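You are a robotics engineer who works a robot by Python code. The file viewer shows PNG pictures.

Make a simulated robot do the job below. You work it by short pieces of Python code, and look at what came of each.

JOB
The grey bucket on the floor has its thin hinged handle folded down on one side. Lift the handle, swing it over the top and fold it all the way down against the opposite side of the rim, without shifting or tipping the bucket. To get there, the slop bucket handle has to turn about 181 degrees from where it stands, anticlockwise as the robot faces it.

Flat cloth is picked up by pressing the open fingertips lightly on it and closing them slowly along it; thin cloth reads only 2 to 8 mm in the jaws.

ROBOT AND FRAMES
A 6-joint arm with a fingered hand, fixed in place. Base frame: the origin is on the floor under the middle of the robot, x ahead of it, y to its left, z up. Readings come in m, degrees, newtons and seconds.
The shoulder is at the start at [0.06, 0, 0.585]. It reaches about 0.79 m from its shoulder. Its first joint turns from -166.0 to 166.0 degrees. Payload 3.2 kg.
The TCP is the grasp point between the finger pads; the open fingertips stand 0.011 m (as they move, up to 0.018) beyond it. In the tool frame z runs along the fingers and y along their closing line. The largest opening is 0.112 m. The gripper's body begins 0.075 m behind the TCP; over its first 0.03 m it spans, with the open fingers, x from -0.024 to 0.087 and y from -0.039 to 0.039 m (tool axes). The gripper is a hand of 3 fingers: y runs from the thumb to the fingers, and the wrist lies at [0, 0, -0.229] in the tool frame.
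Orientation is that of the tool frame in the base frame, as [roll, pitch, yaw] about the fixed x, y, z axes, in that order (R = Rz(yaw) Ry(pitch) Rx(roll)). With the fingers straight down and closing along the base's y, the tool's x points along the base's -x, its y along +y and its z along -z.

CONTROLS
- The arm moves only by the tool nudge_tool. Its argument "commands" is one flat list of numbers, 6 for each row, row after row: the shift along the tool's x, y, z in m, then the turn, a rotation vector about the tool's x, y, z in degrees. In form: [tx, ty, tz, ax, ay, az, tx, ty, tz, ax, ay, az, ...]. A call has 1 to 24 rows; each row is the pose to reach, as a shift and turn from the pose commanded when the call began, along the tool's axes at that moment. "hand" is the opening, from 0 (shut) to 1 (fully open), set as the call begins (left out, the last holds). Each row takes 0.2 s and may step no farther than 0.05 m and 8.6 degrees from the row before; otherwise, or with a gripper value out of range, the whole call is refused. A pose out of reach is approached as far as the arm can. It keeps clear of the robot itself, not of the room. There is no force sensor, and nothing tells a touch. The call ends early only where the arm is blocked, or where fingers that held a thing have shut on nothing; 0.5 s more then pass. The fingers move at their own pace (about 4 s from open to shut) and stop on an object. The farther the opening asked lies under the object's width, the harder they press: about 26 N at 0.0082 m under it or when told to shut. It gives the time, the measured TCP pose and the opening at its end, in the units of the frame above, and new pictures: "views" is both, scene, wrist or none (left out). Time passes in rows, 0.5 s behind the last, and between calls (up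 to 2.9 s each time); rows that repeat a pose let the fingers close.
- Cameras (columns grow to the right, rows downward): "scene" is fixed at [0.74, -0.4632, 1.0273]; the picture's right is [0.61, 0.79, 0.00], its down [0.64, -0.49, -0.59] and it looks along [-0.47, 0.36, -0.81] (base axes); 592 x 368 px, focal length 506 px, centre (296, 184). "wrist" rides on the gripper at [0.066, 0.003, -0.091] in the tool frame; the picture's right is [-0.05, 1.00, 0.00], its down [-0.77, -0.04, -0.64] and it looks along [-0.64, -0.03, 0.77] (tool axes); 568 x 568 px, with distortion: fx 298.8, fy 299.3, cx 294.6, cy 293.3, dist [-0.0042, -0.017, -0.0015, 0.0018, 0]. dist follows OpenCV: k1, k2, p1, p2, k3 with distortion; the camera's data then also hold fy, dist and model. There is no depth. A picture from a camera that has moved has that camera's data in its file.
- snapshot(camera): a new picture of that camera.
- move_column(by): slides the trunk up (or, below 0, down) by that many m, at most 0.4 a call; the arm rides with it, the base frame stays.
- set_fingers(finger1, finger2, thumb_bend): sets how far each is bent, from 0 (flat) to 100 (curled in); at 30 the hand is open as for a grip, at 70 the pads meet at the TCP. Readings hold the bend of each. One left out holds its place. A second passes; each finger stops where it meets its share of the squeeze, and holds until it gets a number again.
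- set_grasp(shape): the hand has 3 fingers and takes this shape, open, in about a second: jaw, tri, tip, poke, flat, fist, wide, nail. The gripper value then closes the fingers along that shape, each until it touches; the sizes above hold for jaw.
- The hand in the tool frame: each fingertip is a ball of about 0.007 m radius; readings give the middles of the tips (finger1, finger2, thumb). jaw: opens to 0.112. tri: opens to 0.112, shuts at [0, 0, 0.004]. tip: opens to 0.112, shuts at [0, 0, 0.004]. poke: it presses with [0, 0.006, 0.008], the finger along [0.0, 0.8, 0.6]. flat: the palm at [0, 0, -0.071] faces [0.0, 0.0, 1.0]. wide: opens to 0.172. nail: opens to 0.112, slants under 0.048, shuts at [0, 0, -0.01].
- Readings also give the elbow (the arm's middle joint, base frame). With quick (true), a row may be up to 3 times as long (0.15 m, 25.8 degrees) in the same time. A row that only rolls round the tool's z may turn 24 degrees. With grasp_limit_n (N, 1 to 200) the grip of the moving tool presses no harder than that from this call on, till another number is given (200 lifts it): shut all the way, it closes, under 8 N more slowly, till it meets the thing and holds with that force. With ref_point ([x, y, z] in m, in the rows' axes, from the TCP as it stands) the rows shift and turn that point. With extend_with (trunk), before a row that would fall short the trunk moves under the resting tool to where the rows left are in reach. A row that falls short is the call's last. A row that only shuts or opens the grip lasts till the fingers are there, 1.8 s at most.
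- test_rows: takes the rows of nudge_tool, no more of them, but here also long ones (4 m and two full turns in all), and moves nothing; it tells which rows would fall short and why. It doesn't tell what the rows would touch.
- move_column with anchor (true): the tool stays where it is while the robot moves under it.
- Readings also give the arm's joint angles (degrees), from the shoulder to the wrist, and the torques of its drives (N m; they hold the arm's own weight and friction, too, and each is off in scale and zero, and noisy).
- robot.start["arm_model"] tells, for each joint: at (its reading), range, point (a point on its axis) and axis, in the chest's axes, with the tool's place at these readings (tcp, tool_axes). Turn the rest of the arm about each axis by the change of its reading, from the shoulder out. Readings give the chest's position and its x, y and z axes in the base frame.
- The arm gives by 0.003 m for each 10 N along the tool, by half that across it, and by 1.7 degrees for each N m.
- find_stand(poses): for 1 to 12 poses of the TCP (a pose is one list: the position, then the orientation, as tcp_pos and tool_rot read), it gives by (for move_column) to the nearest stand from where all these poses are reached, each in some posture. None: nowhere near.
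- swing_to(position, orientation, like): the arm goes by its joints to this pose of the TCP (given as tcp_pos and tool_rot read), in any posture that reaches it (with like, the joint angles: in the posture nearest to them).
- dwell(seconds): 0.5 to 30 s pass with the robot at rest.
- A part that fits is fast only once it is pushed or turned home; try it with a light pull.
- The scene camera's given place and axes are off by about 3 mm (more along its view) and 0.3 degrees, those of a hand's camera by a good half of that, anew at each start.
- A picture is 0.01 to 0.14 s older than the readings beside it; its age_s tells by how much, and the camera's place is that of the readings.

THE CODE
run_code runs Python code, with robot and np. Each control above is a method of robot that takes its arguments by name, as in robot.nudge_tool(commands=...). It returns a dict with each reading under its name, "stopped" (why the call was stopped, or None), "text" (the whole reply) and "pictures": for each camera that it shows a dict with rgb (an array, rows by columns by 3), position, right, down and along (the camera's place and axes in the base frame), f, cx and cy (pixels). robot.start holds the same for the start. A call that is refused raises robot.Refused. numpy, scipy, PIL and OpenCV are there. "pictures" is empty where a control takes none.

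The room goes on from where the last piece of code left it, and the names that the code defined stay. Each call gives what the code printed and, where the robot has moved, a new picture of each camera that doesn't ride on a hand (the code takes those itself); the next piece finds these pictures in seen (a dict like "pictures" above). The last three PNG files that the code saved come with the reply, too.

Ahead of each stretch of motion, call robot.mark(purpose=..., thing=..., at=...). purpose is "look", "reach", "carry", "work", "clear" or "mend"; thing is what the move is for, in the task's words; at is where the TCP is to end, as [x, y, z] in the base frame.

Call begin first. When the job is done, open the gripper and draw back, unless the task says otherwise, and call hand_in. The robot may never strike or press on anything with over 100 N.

Request:
begin()

```text
The code runs in /workdir/runs/start0.
t: 0.0
tcp_pos: [0.4631, -0.0389, 0.5691]
tool_rot: [180.0, -0.1, 180.0]
width: 0.1117
shape: jaw
bend: [30.0, 30.0, 30.0]
fingertips: [[0.0103, 0.0618, 0.0043], [-0.01, 0.0625, 0.0055], [0.0, -0.0629, 0.0041]]
joint angles: [5.6, 22.8, 0.0, 84.9, -24.9, 85.8, -120.5]
joint torques: [-0.1, -6.65, -0.76, -5.62, 0.0, -0.03, -0.05]
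elbow: [0.2023, -0.0144, 0.8435]
trunk travel left (down, up): [-0.068, 0.522]
chest position: [0.0005, -0.0002, 0.5846]
chest axes: [[1.0, 0.0004, 0.0], [-0.0004, 1.0, -0.0001], [0.0, 0.0001, 1.0]]
at 0 s; pictures: scene
```

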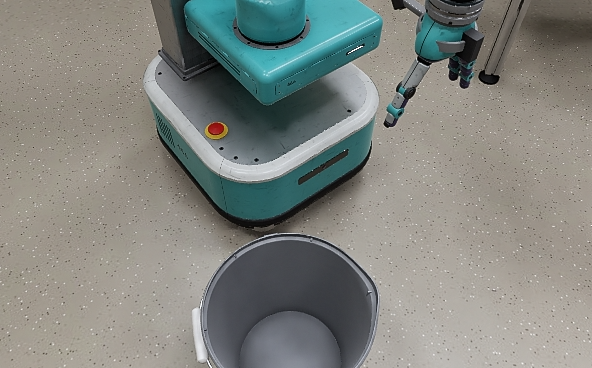

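```python
from PIL import Image
print(robot.start.keys())
print(robot.start['arm_model'])
s=robot.snapshot(camera='scene'); w=robot.snapshot(camera='wrist')
print(s['text']); print(w['text'])
S0=s['pictures']['scene']; W0=w['pictures']['wrist']
for P in (S0,W0):
    print({k:v for k,v in P.items() if k!='rgb'})
Image.fromarray(S0['rgb']).crop((170,210,410,368)).resize((1440,948),Image.LANCZOS).save('s0.png')
Image.fromarray(W0['rgb']).resize((1136,1136),Image.LANCZOS).save('w0.png')
```

```text
dict_keys(['stopped', 'text', 't', 'tcp_pos', 'tool_rot', 'width', 'shape', 'bend', 'fingertips', 'joint angles', 'joint torques', 'elbow', 'trunk travel left (down, up)', 'chest position', 'chest axes', 'pictures', 'arm_model'])
{'at': [5.59, 22.76, 0.0, 84.94, -24.93, 85.85, -120.53], 'range': [[-164.0, 164.0], [-84.0, 118.0], [0.0, 0.0], [2.0, 147.0], [-164.0, 164.0], [-164.0, 164.0], [-172.0, 172.0]], 'point': [[0.06, 0.0, -0.1522], [0.06, 0.0, 0.0001], [0.0942, -0.0034, 0.0819], [0.205, -0.0142, 0.2597], [0.2945, -0.023, 0.2665], [0.463, -0.0395, 0.2125], [0.463, -0.0395, 0.1425]], 'axis': [[0.0, 0.0001, -1.0], [0.0974, 0.9952, 0.0001], [0.0, 0.0, 0.0], [0.0974, 0.9952, 0.0001], [0.9481, -0.0928, -0.3042], [0.4402, 0.746, -0.4998], [0.0003, 0.0003, -1.0]], 'slides': [False, False, False, False, False, False, False], 'tcp': [0.463, -0.0394, -0.0162], 'tool_axes': [[-1.0, 0.0002, -0.0003], [0.0002, 1.0, 0.0003], [0.0003, 0.0003, -1.0]]}
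taken
taken
{'position': array([ 0.74  , -0.4632,  1.0273]), 'right': array([0.614 , 0.7893, 0.    ]), 'down': array([ 0.6359, -0.4946, -0.5925]), 'along': array([-0.4676,  0.3638, -0.8056]), 'f': 505.5, 'cx': 296.0, 'cy': 184.0, 'age_s': 0.052}
{'position': array([ 0.398 , -0.0368,  0.6592]), 'right': array([ 4.570e-02,  9.989e-01, -2.000e-04]), 'down': array([ 0.7709, -0.0352,  0.636 ]), 'along': array([ 0.6354, -0.0292, -0.7717]), 'f': 298.8, 'cx': 294.6, 'cy': 293.3, 'fy': 299.3, 'dist': array([-0.0042, -0.017 , -0.0015,  0.0018,  0.    ]), 'model': 'radial', 'age_s': 0.041}
at 0 s; pictures: s0.png, w0.png
```

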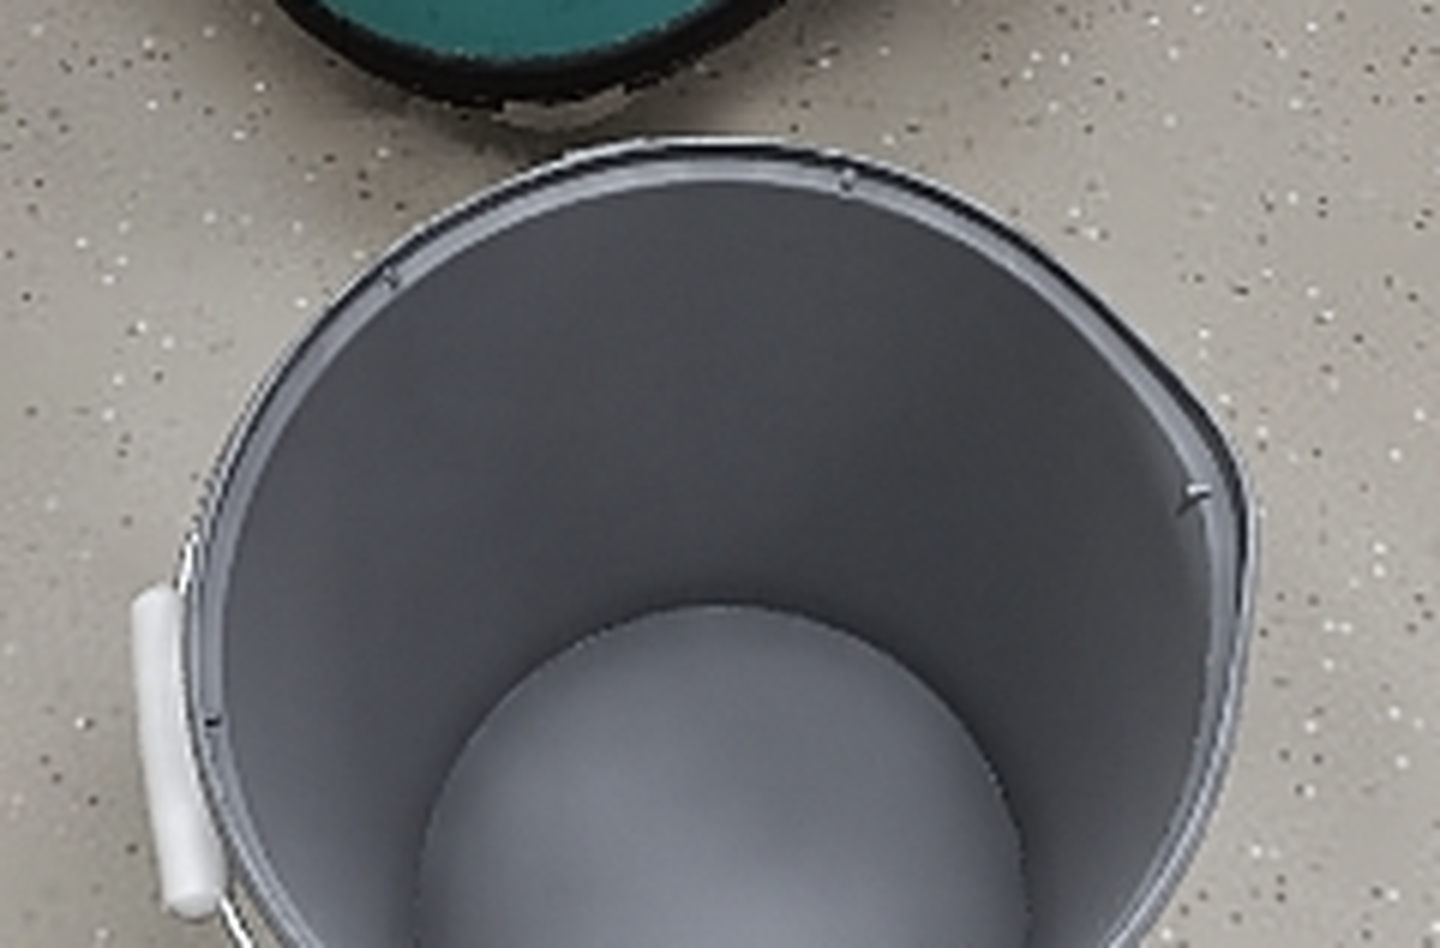

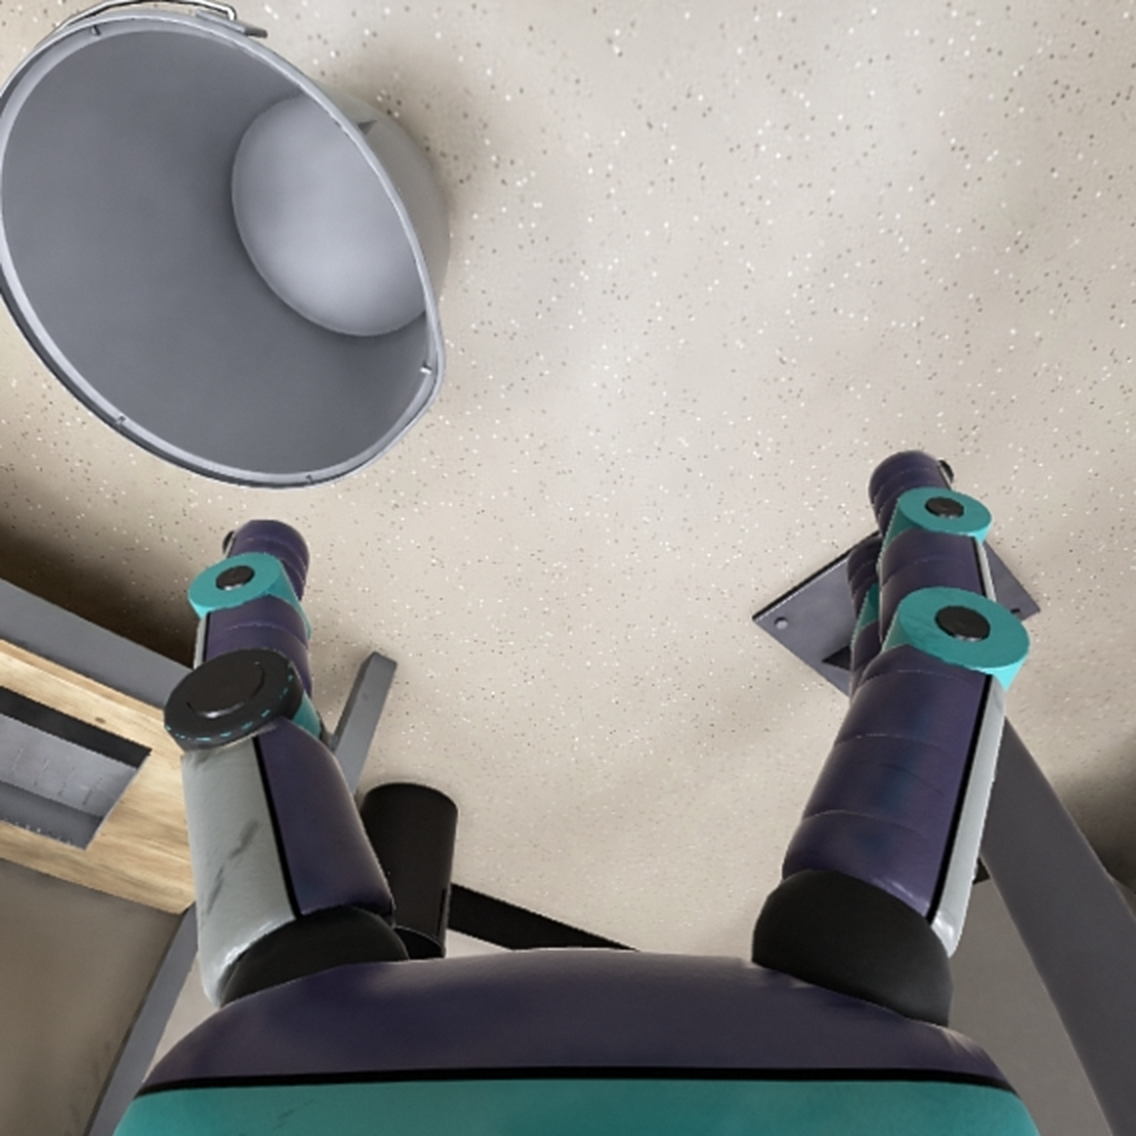

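```python
import cv2
from scipy.spatial.transform import Rotation as Rot
from scipy.optimize import least_squares
def ray(P,u,v):
    if 'dist' in P:
        K=np.array([[P['f'],0,P['cx']],[0,P['fy'],P['cy']],[0,0,1]])
        x,y=cv2.undistortPoints(np.array([[[u,v]]],float),K,np.array(P['dist']))[0,0]
    else:
        x=(u-P['cx'])/P['f']; y=(v-P['cy'])/P['f']
    d=x*np.array(P['right'])+y*np.array(P['down'])+np.array(P['along'])
    return d/np.linalg.norm(d)
def proj(P,X):
    X=np.atleast_2d(X)-np.array(P['position'])
    c=np.stack([X@P['right'],X@P['down'],X@P['along']],1)
    x=c[:,0]/c[:,2]; y=c[:,1]/c[:,2]
    if 'dist' in P:
        k1,k2,p1,p2,k3=P['dist']; r2=x*x+y*y; k=1+k1*r2+k2*r2*r2+k3*r2**3
        x,y=x*k+2*p1*x*y+p2*(r2+2*x*x), y*k+p1*(r2+2*y*y)+2*p2*x*y
    return np.stack([x*P['f']+P['cx'],y*P.get('fy',P['f'])+P['cy']],1)
def onz(P,u,v,z):
    d=ray(P,u,v); p=np.array(P['position']); return p+d*(z-p[2])/d[2]
def tri(obs):
    A=np.zeros((3,3));b=np.zeros(3)
    for P,u,v in obs:
        d=ray(P,u,v);M=np.eye(3)-np.outer(d,d);A+=M;b+=M@np.array(P['position'])
    X=np.linalg.solve(A,b)
    return X,[ (proj(P,X)[0]-[u,v]).round(1) for P,u,v in obs]
def crop(P,box,k,name,pts=None,grid=10):
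    im=np.array(Image.fromarray(P['rgb']).crop(box).resize(((box[2]-box[0])*k,(box[3]-box[1])*k),Image.BICUBIC))
    if pts is not None:
        for X,col in pts:
            for u,v in proj(P,X):
                if np.isfinite(u) and abs(u)<5000 and abs(v)<5000:
                    cv2.circle(im,(int((u-box[0]+.5)*k),int((v-box[1]+.5)*k)),2,col,-1)
    if grid:
        for u in range((box[0]//grid+1)*grid,box[2],grid):
            x=int((u-box[0]+.5)*k); cv2.line(im,(x,0),(x,8),(255,255,0),1); cv2.putText(im,str(u),(x-12,20),0,0.35,(255,0,0),1)
        for v in range((box[1]//grid+1)*grid,box[3],grid):
            y=int((v-box[1]+.5)*k); cv2.line(im,(0,y),(8,y),(255,255,0),1); cv2.putText(im,str(v),(10,y+4),0,0.35,(255,0,0),1)
    Image.fromarray(im).save(name)
crop(W0,(0,0,200,90),7,'a.png')
crop(S0,(180,270,260,368),10,'b.png')
crop(W0,(0,100,240,260),6,'c.png')
f=lambda x,y:(170+x/6-.5,210+y/6-.5)
g=lambda x,y:(x/2-.5,y/2-.5)
print(tri([(S0,*f(1195,492)),(W0,*g(427,370))]))
print(tri([(S0,*f(848,182)),(W0,*g(365,127))]))
print(tri([(S0,*f(390,278)),(W0,*g(97,31))]))
```

```text
(array([ 0.53691193, -0.15409211,  0.25293892]), [array([-0.1,  0. ]), array([0.2, 0.2])])
(array([ 0.40192674, -0.16375714,  0.24573814]), [array([1.4, 0.5]), array([-1.8, -2.2])])
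(array([ 0.34884744, -0.29107598,  0.25400981]), [array([0.8, 0.5]), array([-1.3, -1.4])])
at 0 s; pictures: a.png, b.png, c.png
```

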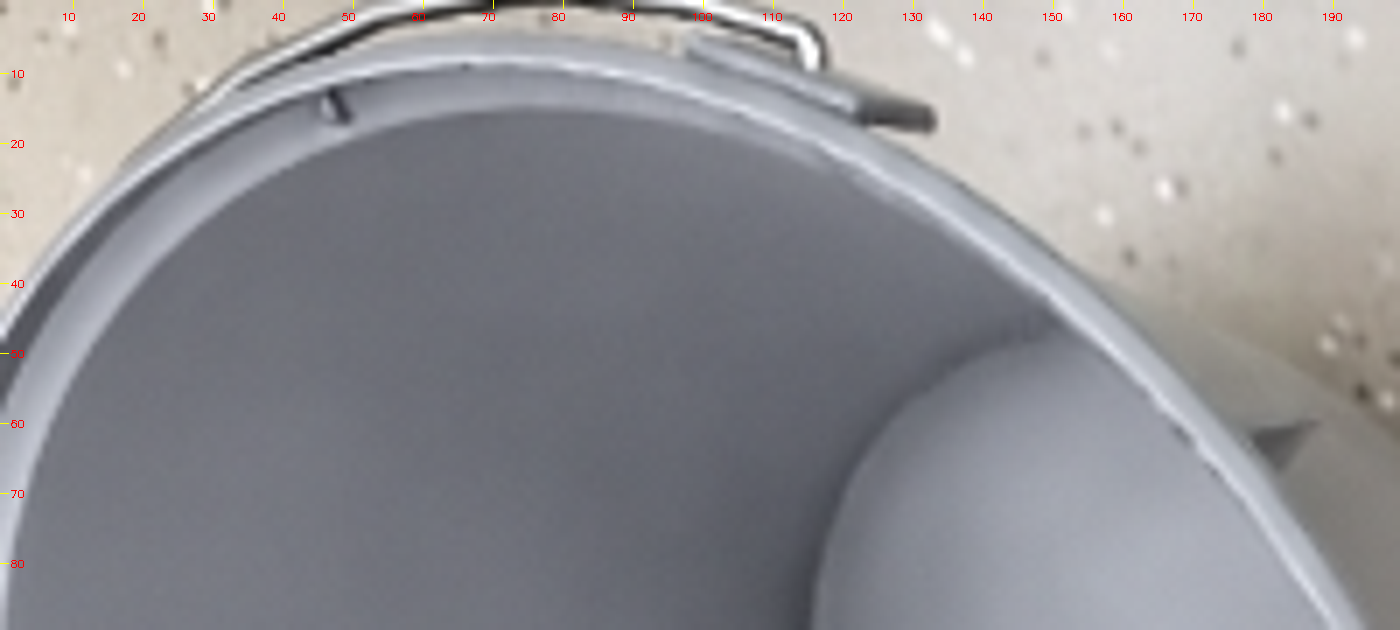

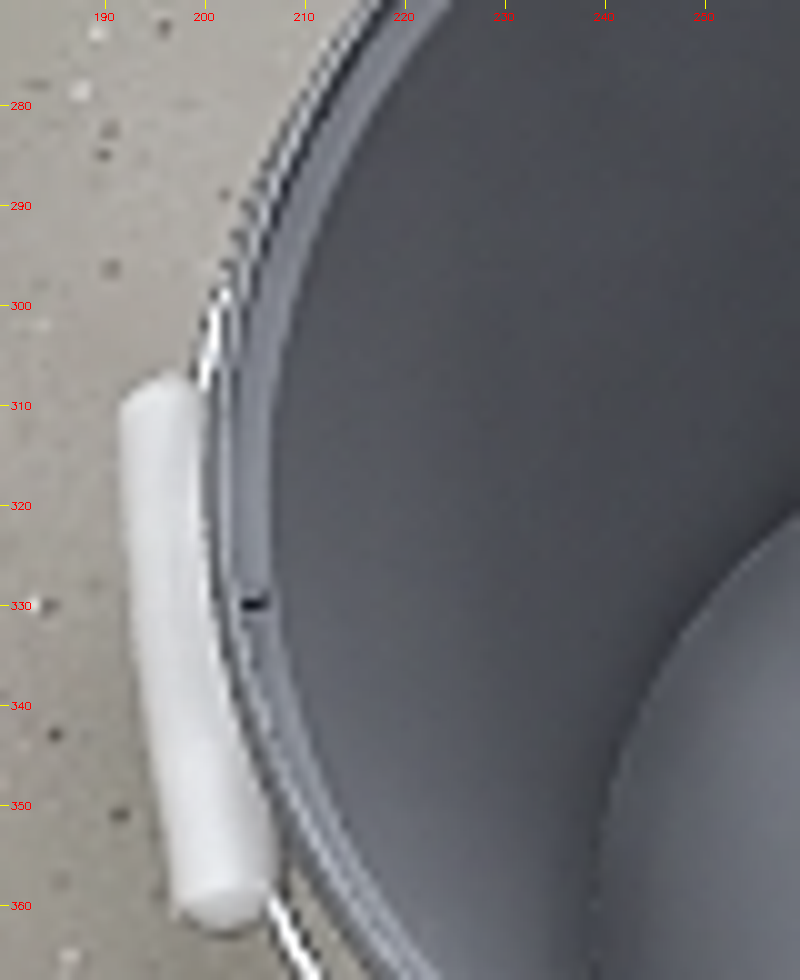

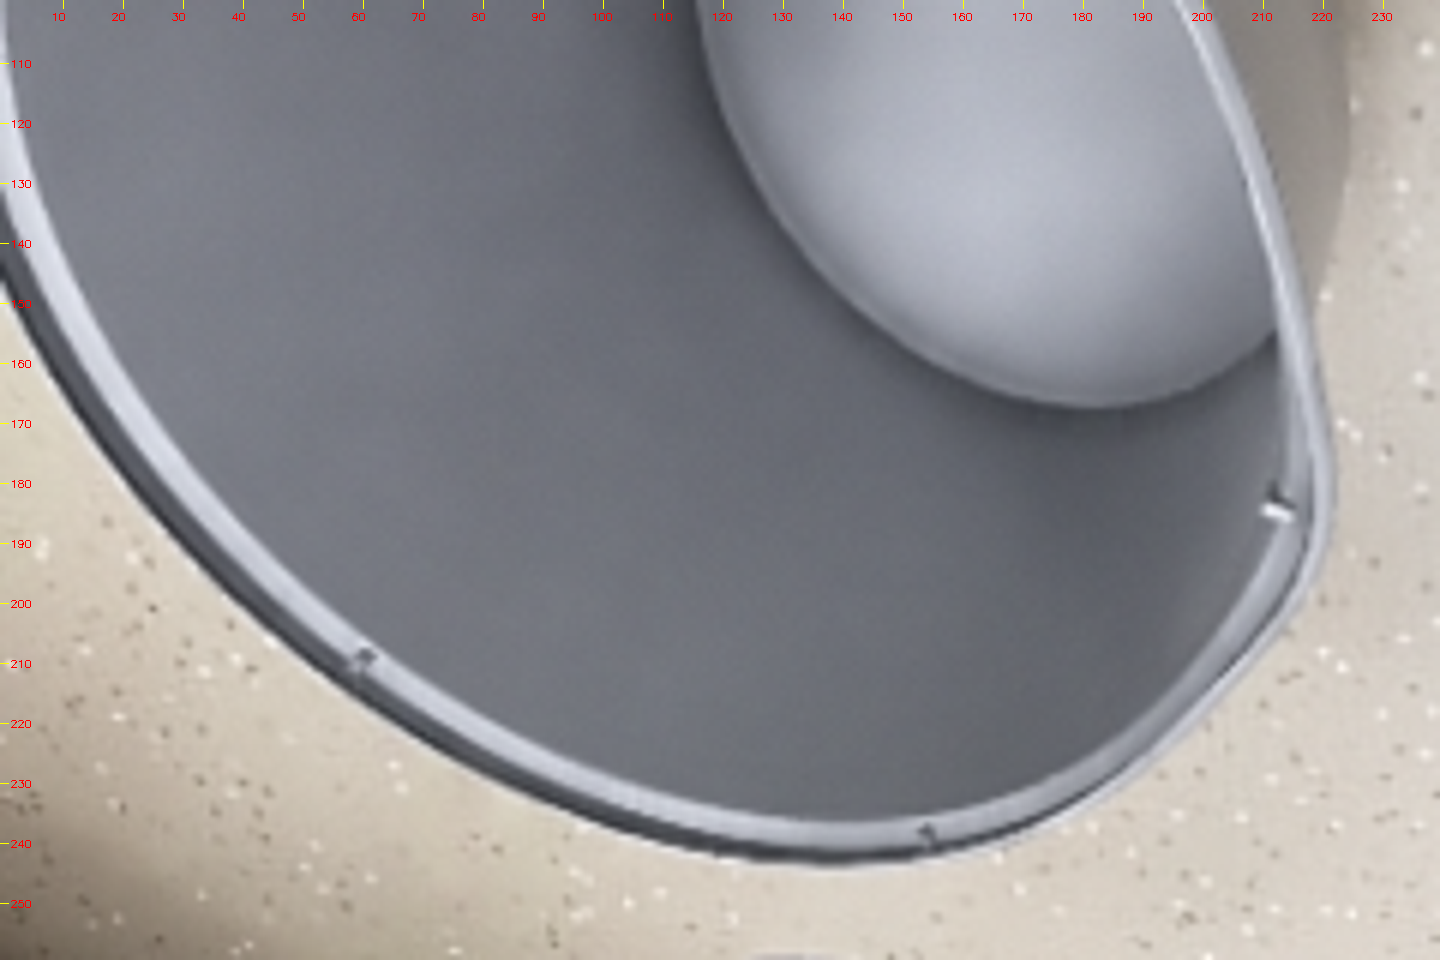

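```python
# rim top (bright line)
sp=[f(*p) for p in [(700,143),(560,165),(420,237),(300,350),(228,480),(850,160),(980,220),(1090,305),(1235,690),(1190,840),(1130,935)]]+[(202,320),(203,335),(207,348),(214,360)]
wp=[(70,8.5),(50,10.5),(30,19),(10,36.5),(90,10.5),(110,17.5),(130,28),(150,43.5),(170,63),(190,87),(205,122),(120,243.5),(90,233),(60,215),(30,186),(10,158),(160,242)]
def circ(c,r,z,n=720):
    a=np.linspace(0,2*np.pi,n,endpoint=False); return np.stack([c[0]+r*np.cos(a),c[1]+r*np.sin(a),np.full(n,z)],1)
def res(p):
    o=[]
    for P,pts in((S0,sp),(W0,wp)):
        for u,v in pts:
            X=onz(P,u,v,p[3]); o.append(np.hypot(X[0]-p[0],X[1]-p[1])-p[2])
    return o
r=least_squares(res,[.48,-.28,.14,.26],loss='soft_l1',f_scale=.001);print(r.x,np.round(r.fun,4))
rim=r.x
C=circ(rim[:2],rim[2],rim[3],180)
crop(S0,(170,210,410,368),6,'a.png',[(C,(255,0,0))])
crop(W0,(0,0,250,260),5,'b.png',[(C,(255,0,0))])
for z in (.26,.25,.24,.23,.22,.21,.2):
    a=onz(S0,196,309,z);b=onz(S0,202,359,z); m=(a+b)/2
    h=onz(W0,115.5,9,z)
    print(z,a.round(3),b.round(3),np.linalg.norm(a-b).round(3),np.hypot(*(m[:2]-rim[:2])).round(3),np.degrees(np.arctan2(*(m[:2]-rim[:2])[::-1])).round(1),np.degrees(np.arctan2(*(b-a)[:2][::-1])).round(1),'hinge',h.round(3),np.hypot(*(h[:2]-rim[:2])).round(3),np.degrees(np.arctan2(*(h[:2]-rim[:2])[::-1])).round(1))
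```

```text
[ 0.48315335 -0.27818472  0.13603212  0.26140598] [ 0.0035  0.0039  0.0019  0.0012  0.0007  0.003   0.0004  0.0001  0.0019
  0.0007  0.      0.001   0.0022  0.0022  0.001  -0.0008 -0.0006 -0.0011
 -0.0018 -0.0005 -0.0011 -0.0012 -0.0019 -0.0017  0.0005 -0.0014  0.001
 -0.0014 -0.0033 -0.006  -0.0057 -0.0006]
0.26 [ 0.392 -0.394  0.26 ] [ 0.465 -0.428  0.26 ] 0.081 0.144 -112.2 -24.8 hinge [ 0.355 -0.213  0.26 ] 0.144 153.3
0.25 [ 0.387 -0.394  0.25 ] [ 0.462 -0.428  0.25 ] 0.082 0.145 -113.8 -24.8 hinge [ 0.354 -0.218  0.25 ] 0.143 155.0
0.24 [ 0.383 -0.393  0.24 ] [ 0.458 -0.428  0.24 ] 0.083 0.146 -115.4 -24.8 hinge [ 0.353 -0.222  0.24 ] 0.142 156.8
0.23 [ 0.378 -0.392  0.23 ] [ 0.455 -0.427  0.23 ] 0.084 0.147 -116.9 -24.8 hinge [ 0.351 -0.227  0.23 ] 0.141 158.7
0.22 [ 0.374 -0.391  0.22 ] [ 0.451 -0.427  0.22 ] 0.085 0.148 -118.4 -24.8 hinge [ 0.35  -0.231  0.22 ] 0.141 160.5
0.21 [ 0.369 -0.39   0.21 ] [ 0.448 -0.426  0.21 ] 0.086 0.15 -119.9 -24.8 hinge [ 0.349 -0.236  0.21 ] 0.14 162.4
0.2 [ 0.365 -0.389  0.2  ] [ 0.444 -0.426  0.2  ] 0.087 0.151 -121.4 -24.8 hinge [ 0.348 -0.24   0.2  ] 0.14 164.2
at 0 s; pictures: a.png, b.png
```

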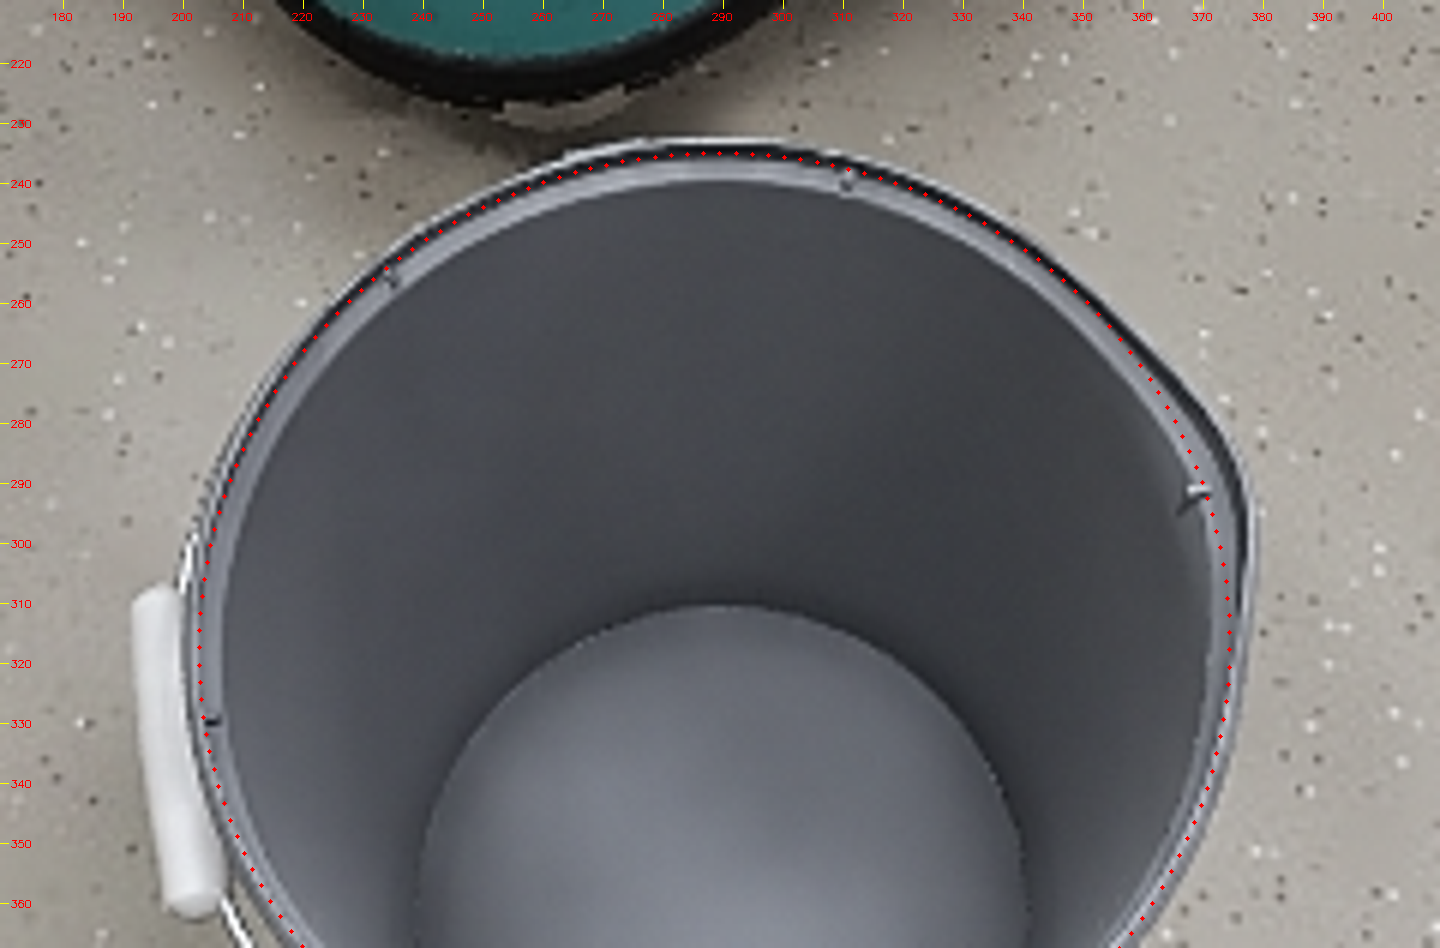

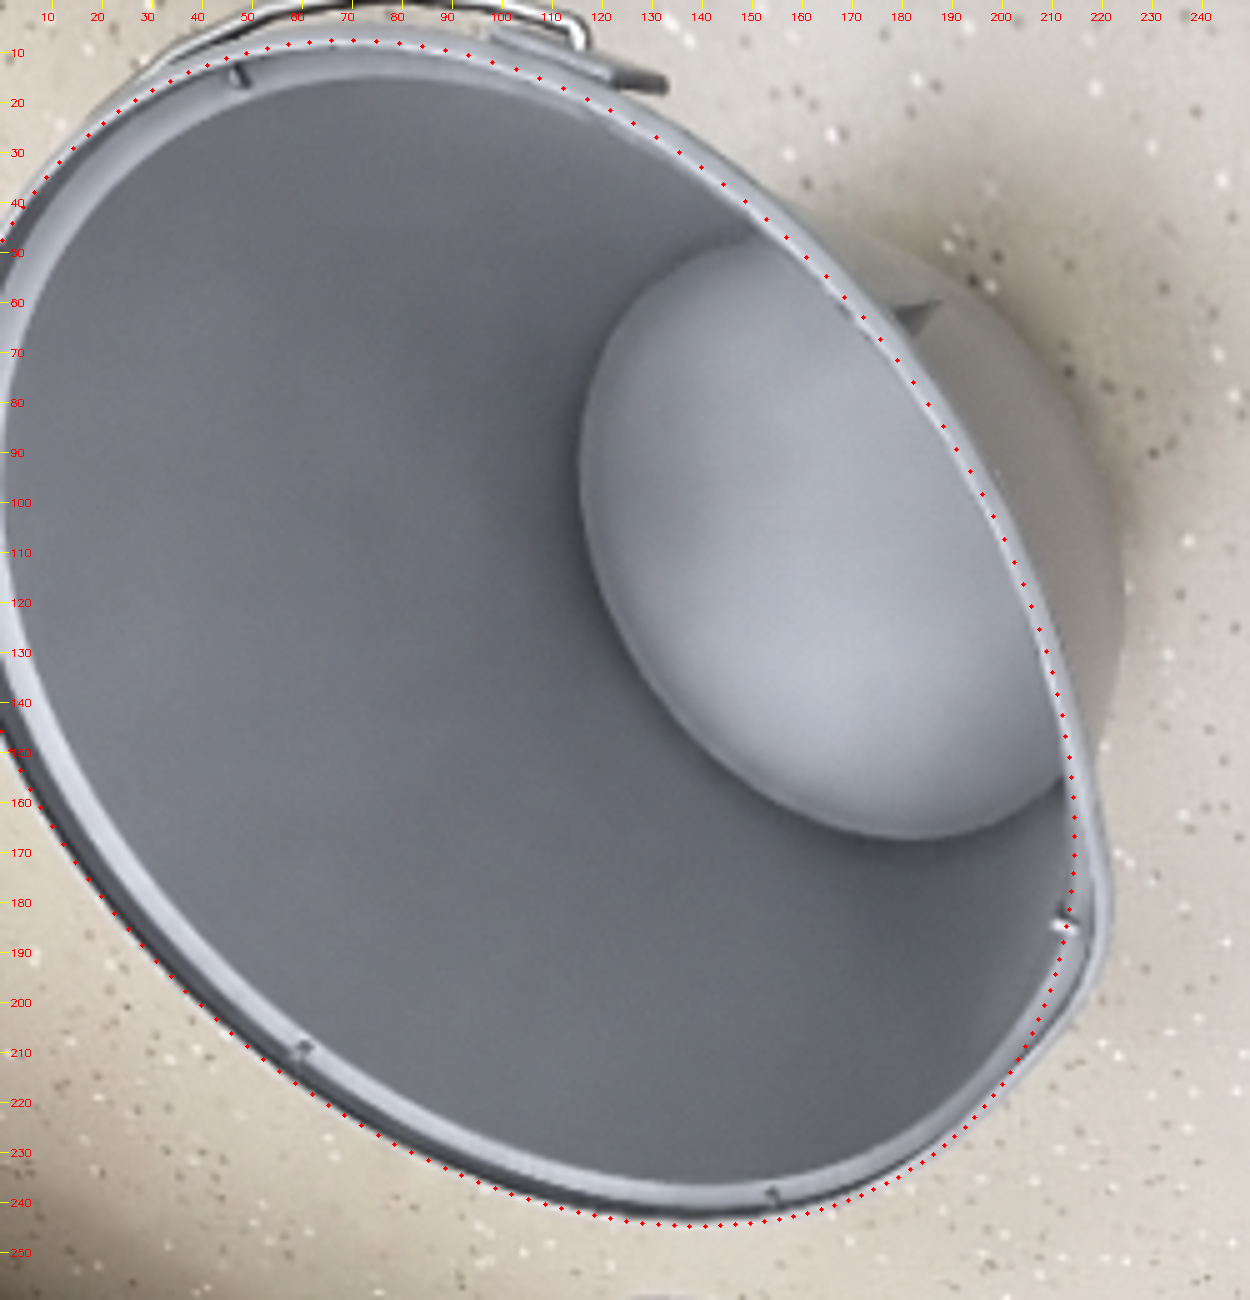

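```python
AM=robot.start['arm_model']
q0=np.array(AM['at']);PT=np.array(AM['point']);AX=np.array(AM['axis']);RG=np.array(AM['range'])
T0=np.array(AM['tool_axes']).T; p0=np.array(AM['tcp'])
def fk(q,cz):
    R=np.eye(3);t=np.zeros(3)
    for i in range(7):
        if i==2: continue
        Ri=Rot.from_rotvec(AX[i]/np.linalg.norm(AX[i])*np.radians(q[i]-q0[i])).as_matrix()
        t=t+R@(PT[i]-Ri@PT[i]);R=R@Ri
    return R@p0+t+[0,0,cz],R@T0
IDX=[0,1,3,4,5,6]
def ik(p,R,cz,qi):
    def r(x):
        q=np.zeros(7);q[IDX]=x;pp,RR=fk(q,cz)
        return np.r_[(pp-p)*1000,Rot.from_matrix(RR@R.T).as_rotvec()*200]
    s=least_squares(r,np.clip(np.array(qi)[IDX],RG[IDX,0]+.1,RG[IDX,1]-.1),bounds=(RG[IDX,0],RG[IDX,1]))
    q=np.zeros(7);q[IDX]=s.x;return q,np.linalg.norm(s.fun)
az=np.radians(-114.5)
er=np.array([np.cos(az),np.sin(az),0]);ez=np.array([0,0,1.]);ea=np.cross(er,ez)
print(er,ea)
H=np.array([.483,-.278,.246]);RH=.146
def toolR(al,be):
    al,be=np.radians([al,be])
    up=np.cos(al)*ez+np.sin(al)*er
    z=-(np.cos(be)*up+np.sin(be)*ea); y=-(np.cos(al)*er-np.sin(al)*ez)
    return np.stack([np.cross(y,z),y,z],1)
def G(th): th=np.radians(th); return H+RH*(np.cos(th)*er+np.sin(th)*ez)
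for cz in (.5846,.52):
  for al in (0,20,35,45,55,65):
    for be in (15,22,30,38):
        q,e=ik(G(-3),toolR(al,be),cz,[50,70,0,40,0,60,-100]);print(cz,al,be,q.round(0),round(e,1))
q=[50,70,0,40,0,60,-100]
for th in range(0,181,15):
    al=np.interp(th,[0,20,180],[40,40,-75])
    q,e=ik(G(th),toolR(al,28),.52,q);print(th,round(al),q.round(0),round(e,1))
crop(S0,(370,0,500,140),8,'a.png')
```

```text
[-0.41469324 -0.90996127  0.        ] [-0.90996127  0.41469324  0.        ]
0.5846 0 15 [  51.   75.    0.   63.    5.   34. -137.] 0.0
0.5846 0 22 [  53.   72.    0.   73.   28.   22. -154.] 0.0
0.5846 0 30 [  53.   72.    0.   75.   48.   18. -172.] 14.2
0.5846 0 38 [  53.   72.    0.   73.   50.   18. -172.] 39.7
0.5846 20 15 [  59.   88.    0.   36.   11.   68. -156.] 0.0
0.5846 20 22 [  60.   82.    0.   52.   27.   54. -165.] 0.0
0.5846 20 30 [  61.   80.    0.   59.   39.   48. -172.] 11.6
0.5846 20 38 [  61.   81.    0.   58.   43.   46. -172.] 34.4
0.5846 35 15 [  63.  100.    0.   14.   11.   90. -162.] 17.0
0.5846 35 22 [  64.  101.    0.   14.   17.   87. -164.] 3.4
0.5846 35 30 [  65.   92.    0.   37.   33.   72. -172.] 4.9
0.5846 35 38 [  66.   95.    0.   33.   37.   72. -172.] 24.1
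0.5846 45 15 [  65.  102.    0.   14.   16.   94. -165.] 33.6
0.5846 45 22 [  66.  103.    0.   14.   22.   92. -166.] 20.0
0.5846 45 30 [  68.  105.    0.   14.   28.   89. -168.] 5.1
0.5846 45 38 [  69.  106.    0.   15.   36.   86. -172.] 8.9
0.5846 55 15 [  67.  104.    0.   14.   20.   99. -167.] 50.2
0.5846 55 22 [  68.  105.    0.   14.   26.   96. -167.] 36.4
0.5846 55 30 [  69.  107.    0.   14.   32.   93. -169.] 21.1
0.5846 55 38 [  70.  109.    0.   14.   39.   91. -171.] 6.4
0.5846 65 15 [  69.  106.    0.   14.   24.  103. -168.] 66.6
0.5846 65 22 [  70.  107.    0.   14.   30.  101. -168.] 52.4
0.5846 65 30 [  71.  109.    0.   14.   36.   98. -168.] 36.5
0.5846 65 38 [  71.  111.    0.   14.   42.   95. -169.] 21.1
0.52 0 15 [  51.   65.    0.   69.    2.   39. -136.] 0.0
0.52 0 22 [  53.   62.    0.   78.   21.   26. -149.] 0.0
0.52 0 30 [  54.   61.    0.   84.   47.   19. -172.] 7.5
0.52 0 38 [  54.   61.    0.   83.   49.   19. -172.] 33.1
0.52 20 15 [  59.   76.    0.   47.   10.   69. -156.] 0.0
0.52 20 22 [  60.   71.    0.   60.   25.   56. -163.] 0.0
0.52 20 30 [  61.   68.    0.   68.   39.   48. -172.] 7.7
0.52 20 38 [  61.   68.    0.   69.   43.   46. -172.] 30.3
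0.52 35 15 [  63.   94.    0.   14.    6.   99. -162.] 7.2
0.52 35 22 [  64.   84.    0.   37.   20.   83. -166.] 0.0
0.52 35 30 [  65.   78.    0.   52.   33.   71. -172.] 5.9
0.52 35 38 [  65.   77.    0.   55.   40.   66. -172.] 25.3
0.52 45 15 [  65.   96.    0.   14.   11.  103. -165.] 22.5
0.52 45 22 [  66.   97.    0.   14.   17.  101. -165.] 8.0
0.52 45 30 [  68.   87.    0.   37.   31.   86. -172.] 0.9
0.52 45 38 [  68.   86.    0.   42.   38.   81. -172.] 18.7
0.52 55 15 [  67.   98.    0.   14.   16.  108. -166.] 37.7
0.52 55 22 [  68.   99.    0.   14.   21.  105. -166.] 22.9
0.52 55 30 [  69.  101.    0.   14.   28.  102. -167.] 6.4
0.52 55 38 [  70.   96.    0.   28.   37.   94. -172.] 7.5
0.52 65 15 [  69.  100.    0.   14.   20.  112. -168.] 52.4
0.52 65 22 [  70.  101.    0.   14.   26.  109. -167.] 37.4
0.52 65 30 [  71.  103.    0.   14.   32.  106. -167.] 20.3
0.52 65 38 [  72.  105.    0.   14.   38.  103. -167.] 3.6
0 40 [  66.   82.    0.   44.   30.   80. -172.] 0.0
15 40 [  66.   75.    0.   51.   30.   80. -171.] 0.0
30 33 [  63.   63.    0.   66.   32.   69. -170.] 0.0
45 22 [  58.   50.    0.   80.   34.   53. -165.] 0.0
60 11 [  50.   41.    0.   91.   31.   38. -155.] 0.0
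75 0 [  41.   35.    0.   99.   17.   25. -132.] 0.0
90 -10 [ 31.  32.   0. 103. -27.  20. -84.] 0.0
105 -21 [ 20.  34.   0. 104. -65.  29. -48.] 0.0
120 -32 [ 10.  40.   0. 101. -81.  43. -37.] 0.0
135 -43 [  2.  49.   0.  95. -89.  58. -36.] 0.0
150 -53 [ -4.  60.   0.  86. -95.  72. -40.] 0.0
165 -64 [  -7.   73.    0.   74. -101.   85.  -47.] 0.0
180 -75 [  -9.   89.    0.   57. -108.   98.  -58.] 0.0
at 0 s; pictures: a.png
```

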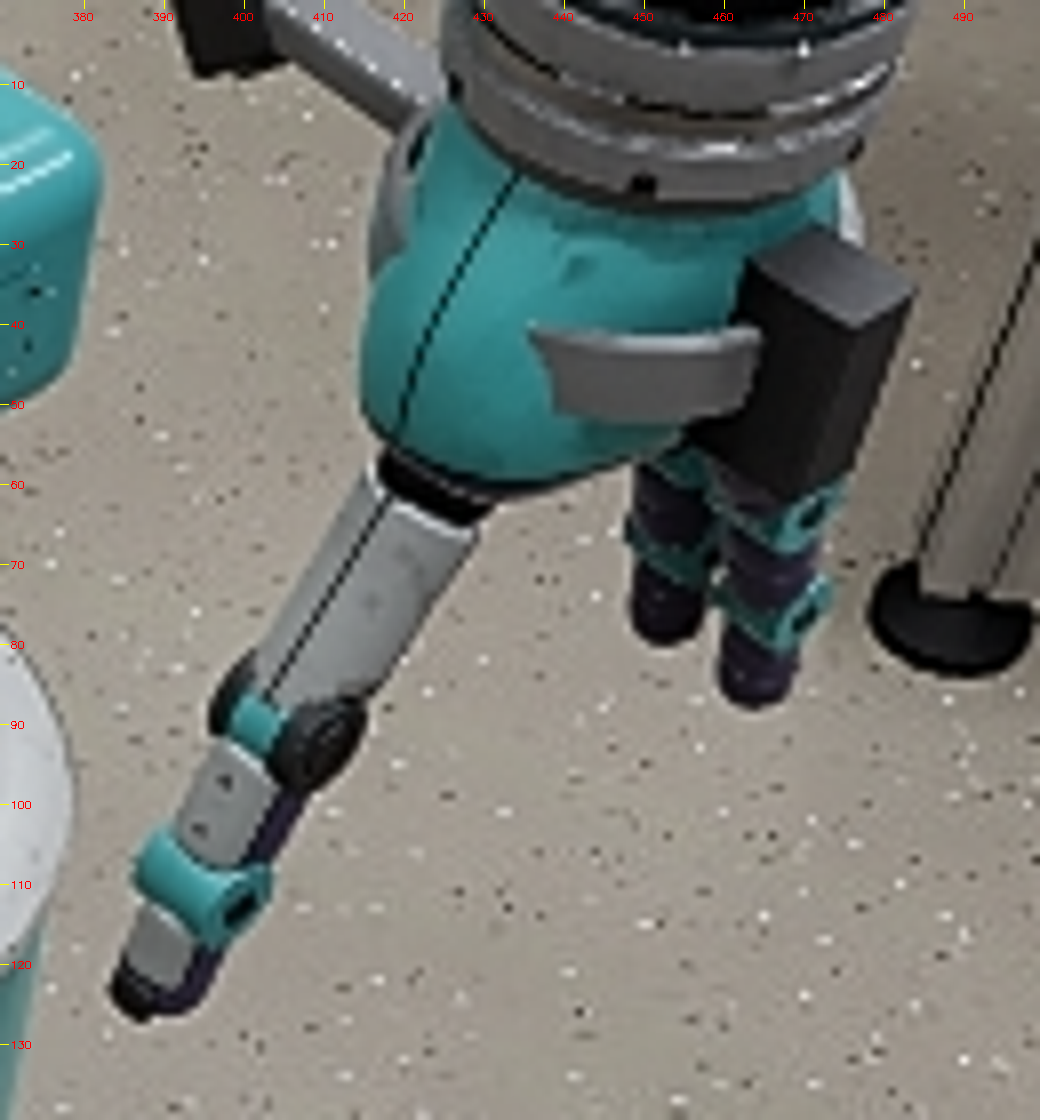

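```python
def Rof(r): return Rot.from_euler('xyz',r['tool_rot'],degrees=True).as_matrix()
pc=np.array(robot.start['tcp_pos']);Rc=Rof(robot.start)
def rows(poses):
    o=[]
    for p,R in poses: o+=list(Rc.T@(p-pc))+list(Rot.from_matrix(Rc.T@R).as_rotvec(degrees=True))
    return [float(x) for x in o]
def toolR(al,be,ro=0):
    al,be=np.radians([al,be])
    up=np.cos(al)*ez+np.sin(al)*er
    z=-(np.cos(be)*up+np.sin(be)*ea); y=-(np.cos(al)*er-np.sin(al)*ez)
    return np.stack([np.cross(y,z),y,z],1)@Rot.from_euler('z',ro,degrees=True).as_matrix()
for al,be,ro in((40,26,0),(40,28,4),(40,28,-4),(36,24,0),(45,32,6),(45,32,-6)):
    R=toolR(al,be,ro);p=G(-1)+.008*R[:,1]+.009*R[:,2]
    print(al,be,ro,[ (ik(p,R,cz,[60,70,0,40,20,60,-150])[0].round(0),round(ik(p,R,cz,[60,70,0,40,20,60,-150])[1],1)) for cz in (.52,)])
    print(robot.test_rows(commands=rows([(p-.1*R[:,2],R),(p,R)]))['text'])
    print(robot.find_stand(poses=[list(map(float,p))+list(map(float,Rot.from_matrix(R).as_euler('xyz',degrees=True)))])['text'])
for z in (.258,.262,.266):
  for P,u,v in((S0,377,291),(S0,378,296),(W0,221,190),(W0,222,184)):
    X=onz(P,u,v,z);print(z,X.round(3),np.hypot(*(X-H)[:2]).round(4),np.degrees(np.arctan2(*(X-H)[1::-1])).round(1))
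```

```text
40 26 0 [(array([  65.,   83.,    0.,   42.,   28.,   81., -170.]), np.float64(0.0))]
would fall short: row 1, 2 (row 1: joint 6 at its end (1 is at the shoulder); short by 0.122 m and 14.0 degrees; another posture of the arm reaches the last pose; with extend_with the robot looks for a place from which the rows are in reach)
fingertips at the last pose, as now bent (base frame): [[0.447, -0.351, 0.275], [0.461, -0.364, 0.282], [0.414, -0.445, 0.199]]
by: None
40 28 4 [(array([  65.,   81.,    0.,   46.,   31.,   78., -168.]), np.float64(0.0))]
would fall short: row 1 (row 1: joint 6 at its end (1 is at the shoulder); short by 0.097 m and 12.0 degrees; another posture of the arm reaches the last pose; with extend_with the robot looks for a place from which the rows are in reach)
fingertips at the last pose, as now bent (base frame): [[0.451, -0.354, 0.277], [0.464, -0.368, 0.284], [0.412, -0.443, 0.198]]
by: None
40 28 -4 [(array([  65.,   83.,    0.,   42.,   28.,   81., -172.]), np.float64(7.7))]
would fall short: row 1, 2 (row 1: joint 6 at its end (1 is at the shoulder); short by 0.169 m and 20.0 degrees; another posture of the arm reaches the last pose; with extend_with the robot looks for a place from which the rows are in reach)
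fingertips at the last pose, as now bent (base frame): [[0.444, -0.349, 0.273], [0.458, -0.361, 0.281], [0.417, -0.448, 0.201]]
by: None
36 24 0 [(array([  64.,   81.,    0.,   44.,   25.,   78., -168.]), np.float64(0.0))]
would fall short: row 1 (row 1: joint 6 at its end (1 is at the shoulder); short by 0.047 m and 6.0 degrees; another posture of the arm reaches the last pose; with extend_with the robot looks for a place from which the rows are in reach)
fingertips at the last pose, as now bent (base frame): [[0.447, -0.349, 0.271], [0.462, -0.361, 0.277], [0.412, -0.448, 0.201]]
by: None
45 32 6 [(array([  67.,   83.,    0.,   47.,   37.,   80., -169.]), np.float64(0.0))]
would fall short: row 1, 2 (row 1: joint 6 at its end (1 is at the shoulder); short by 0.159 m and 22.0 degrees; another posture of the arm reaches the last pose; with extend_with the robot looks for a place from which the rows are in reach)
fingertips at the last pose, as now bent (base frame): [[0.452, -0.359, 0.284], [0.464, -0.375, 0.29], [0.413, -0.438, 0.195]]
by: None
45 32 -6 [(array([  67.,  104.,    0.,    2.,   23.,  102., -169.]), np.float64(14.0))]
would fall short: row 1, 2 (row 1: joint 6 at its end (1 is at the shoulder); short by 0.209 m and 27.0 degrees; another posture of the arm reaches the last pose; with extend_with the robot looks for a place from which the rows are in reach)
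fingertips at the last pose, as now bent (base frame): [[0.443, -0.351, 0.277], [0.455, -0.363, 0.286], [0.42, -0.446, 0.199]]
by: None
0.258 [ 0.546 -0.145  0.258] 0.1476 64.7
0.258 [ 0.554 -0.149  0.258] 0.1467 61.3
0.258 [ 0.543 -0.144  0.258] 0.1472 66.0
0.258 [ 0.535 -0.141  0.258] 0.1469 69.3
0.262 [ 0.547 -0.146  0.262] 0.1465 64.0
0.262 [ 0.554 -0.151  0.262] 0.1458 60.6
0.262 [ 0.541 -0.142  0.262] 0.1476 66.7
0.262 [ 0.534 -0.14   0.262] 0.1474 69.9
0.266 [ 0.548 -0.148  0.266] 0.1455 63.4
0.266 [ 0.555 -0.153  0.266] 0.1448 60.0
0.266 [ 0.54  -0.141  0.266] 0.148 67.4
0.266 [ 0.532 -0.139  0.266] 0.1479 70.6
at 0 s; pictures: scene
```

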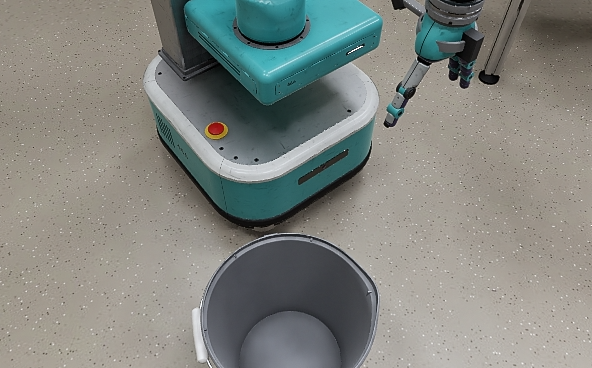

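```python
Rg=toolR(39,27,4);pg=G(-1)+.008*Rg[:,1]+.009*Rg[:,2]
ppre=pg+.03*er+.065*ez
cz=.5246
qpre,e=ik(ppre,Rg,cz,[60,70,0,40,20,60,-150]);print(qpre,e,ppre)
path=[fk(q0+(qpre-q0)*s,cz) for s in np.linspace(0,1,17)[1:]]
for p,R in path:
    cam=p+R@[.066,.003,-.091]
    P=dict(W0);P['position']=cam;P['right']=R@Rc.T@W0['right'];P['down']=R@Rc.T@W0['down'];P['along']=R@Rc.T@W0['along']
    print(p.round(3),proj(P,[G(0),G(180),H+.14*ea,H-.14*ea]).round(0).tolist())
print(robot.test_rows(commands=rows([(p+[0,0,.06],R) for p,R in path+[(pg,Rg)]]))['text'])
```

```text
[  67.24685977   78.50382145    0.           37.59278477   22.04915845
   89.07051409 -163.26805721] 3.2905409295309906e-13 [ 0.41879228 -0.42994286  0.30743916]
[ 0.474 -0.057  0.497] [[-65.0, 126.0], [215.0, 206.0], [73.0, 2.0], [87.0, 268.0]]
[ 0.483 -0.076  0.485] [[-80.0, 136.0], [219.0, 204.0], [61.0, -7.0], [87.0, 279.0]]
[ 0.491 -0.097  0.473] [[-93.0, 147.0], [226.0, 201.0], [51.0, -18.0], [90.0, 288.0]]
[ 0.498 -0.119  0.461] [[-104.0, 157.0], [236.0, 195.0], [45.0, -32.0], [96.0, 296.0]]
[ 0.504 -0.143  0.449] [[-112.0, 167.0], [249.0, 187.0], [42.0, -47.0], [106.0, 302.0]]
[ 0.507 -0.167  0.436] [[-117.0, 176.0], [265.0, 176.0], [47.0, -63.0], [120.0, 306.0]]
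[ 0.509 -0.193  0.423] [[-120.0, 183.0], [284.0, 162.0], [61.0, -74.0], [138.0, 307.0]]
[ 0.508 -0.219  0.41 ] [[-121.0, 189.0], [307.0, 146.0], [90.0, -72.0], [160.0, 305.0]]
[ 0.505 -0.246  0.397] [[-117.0, 192.0], [333.0, 126.0], [140.0, -37.0], [185.0, 301.0]]
[ 0.5   -0.273  0.384] [[-106.0, 193.0], [361.0, 104.0], [217.0, 77.0], [213.0, 293.0]]
[ 0.493 -0.3    0.371] [[-81.0, 192.0], [392.0, 79.0], [323.0, 380.0], [243.0, 282.0]]
[ 0.483 -0.328  0.358] [[-39.0, 190.0], [425.0, 52.0], [434.0, 1146.0], [274.0, 268.0]]
[ 0.47  -0.354  0.345] [[20.0, 185.0], [460.0, 23.0], [410.0, 3079.0], [305.0, 251.0]]
[ 0.456 -0.381  0.332] [[90.0, 178.0], [494.0, -5.0], [-319.0, 8042.0], [335.0, 232.0]]
[ 0.438 -0.406  0.32 ] [[163.0, 168.0], [527.0, -31.0], [-3795.0, 20963.0], [365.0, 212.0]]
[ 0.419 -0.43   0.307] [[234.0, 156.0], [554.0, -50.0], [-16751.0, 54691.0], [393.0, 189.0]]
every row is in reach
fingertips at the last pose, as now bent (base frame): [[0.451, -0.354, 0.336], [0.464, -0.367, 0.342], [0.411, -0.443, 0.258]]
at 0 s; pictures: scene
```

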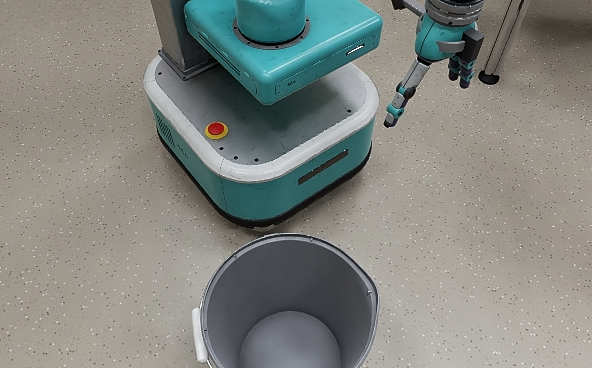

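```python
LOG=[]
def go(poses,**kw):
    global pc,Rc
    r=robot.nudge_tool(commands=rows(poses),**kw)
    pc,Rc=np.array(poses[-1][0]),np.array(poses[-1][1])
    LOG.append(r);print(r['text'])
    print('err',(np.array(r['tcp_pos'])-pc).round(4),Rot.from_matrix(Rof(r)@Rc.T).as_rotvec(degrees=True).round(2))
    return r
robot.mark(purpose='reach',thing='bucket handle',at=[float(x) for x in pg])
r=robot.move_column(by=-.06);print(r['text'])
pc=pc+[0,0,-.06]
print(np.array(r['tcp_pos'])-pc)
if not r['stopped'] and np.linalg.norm(np.array(r['tcp_pos'])-pc)<.004:
    s=np.linspace(0,1,17)[1:]; s=.5*s+.5*(3*s*s-2*s**3)
    r=go([fk(q0+(qpre-q0)*x,cz) for x in s],hand=.42,grasp_limit_n=200,views='both')
    W1=r['pictures']['wrist'];S1=r['pictures']['scene']
    crop(W1,(0,0,568,568),2,'a.png',[(C,(255,0,0)),(G(0),(0,255,0))],grid=50)
```

```text
t: 1.3
tcp_pos: [0.4624, -0.0387, 0.5101]
tool_rot: [180.0, 0.0, 180.0]
width: 0.1117
shape: jaw
bend: [30.0, 30.0, 30.0]
fingertips: [[0.0103, 0.0618, 0.0043], [-0.01, 0.0625, 0.0055], [0.0, -0.0629, 0.0041]]
joint angles: [5.6, 22.7, 0.0, 84.9, -24.9, 85.8, -120.6]
joint torques: [-0.18, -6.28, -0.75, -5.54, 0.04, -0.08, -0.03]
elbow: [0.2037, -0.0155, 0.7854]
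trunk travel left (down, up): [-0.008, 0.582]
chest position: [0.0006, 0.0002, 0.5251]
chest axes: [[1.0, -0.0001, 0.0], [0.0001, 1.0, -0.0001], [0.0, 0.0001, 1.0]]
[-0.0007  0.0002  0.001 ]
t: 5.0
tcp_pos: [0.4198, -0.4317, 0.3079]
tool_rot: [136.5, 18.1, 134.7]
width: 0.0474
shape: jaw
bend: [54.0, 54.0, 53.0]
fingertips: [[0.01, 0.0301, 0.0039], [-0.01, 0.0298, 0.0042], [-0.0001, -0.0314, 0.0022]]
joint angles: [67.3, 79.7, 0.0, 35.5, 21.6, 90.1, -163.3]
joint torques: [-0.57, -11.41, -0.71, -5.33, 0.32, 0.16, 0.01]
elbow: [0.1721, -0.2737, 0.5443]
joints allow a turn about the tool's z of: [330.0, -10.0]
trunk travel left (down, up): [-0.008, 0.582]
chest position: [0.0006, 0.0002, 0.5252]
chest axes: [[1.0, 0.0, 0.0], [0.0, 1.0, 0.0001], [0.0, -0.0001, 1.0]]
err [ 0.001  -0.0018  0.0005] [ 0.03 -0.25  0.15]
at 5 s; pictures: scene, a.png
```

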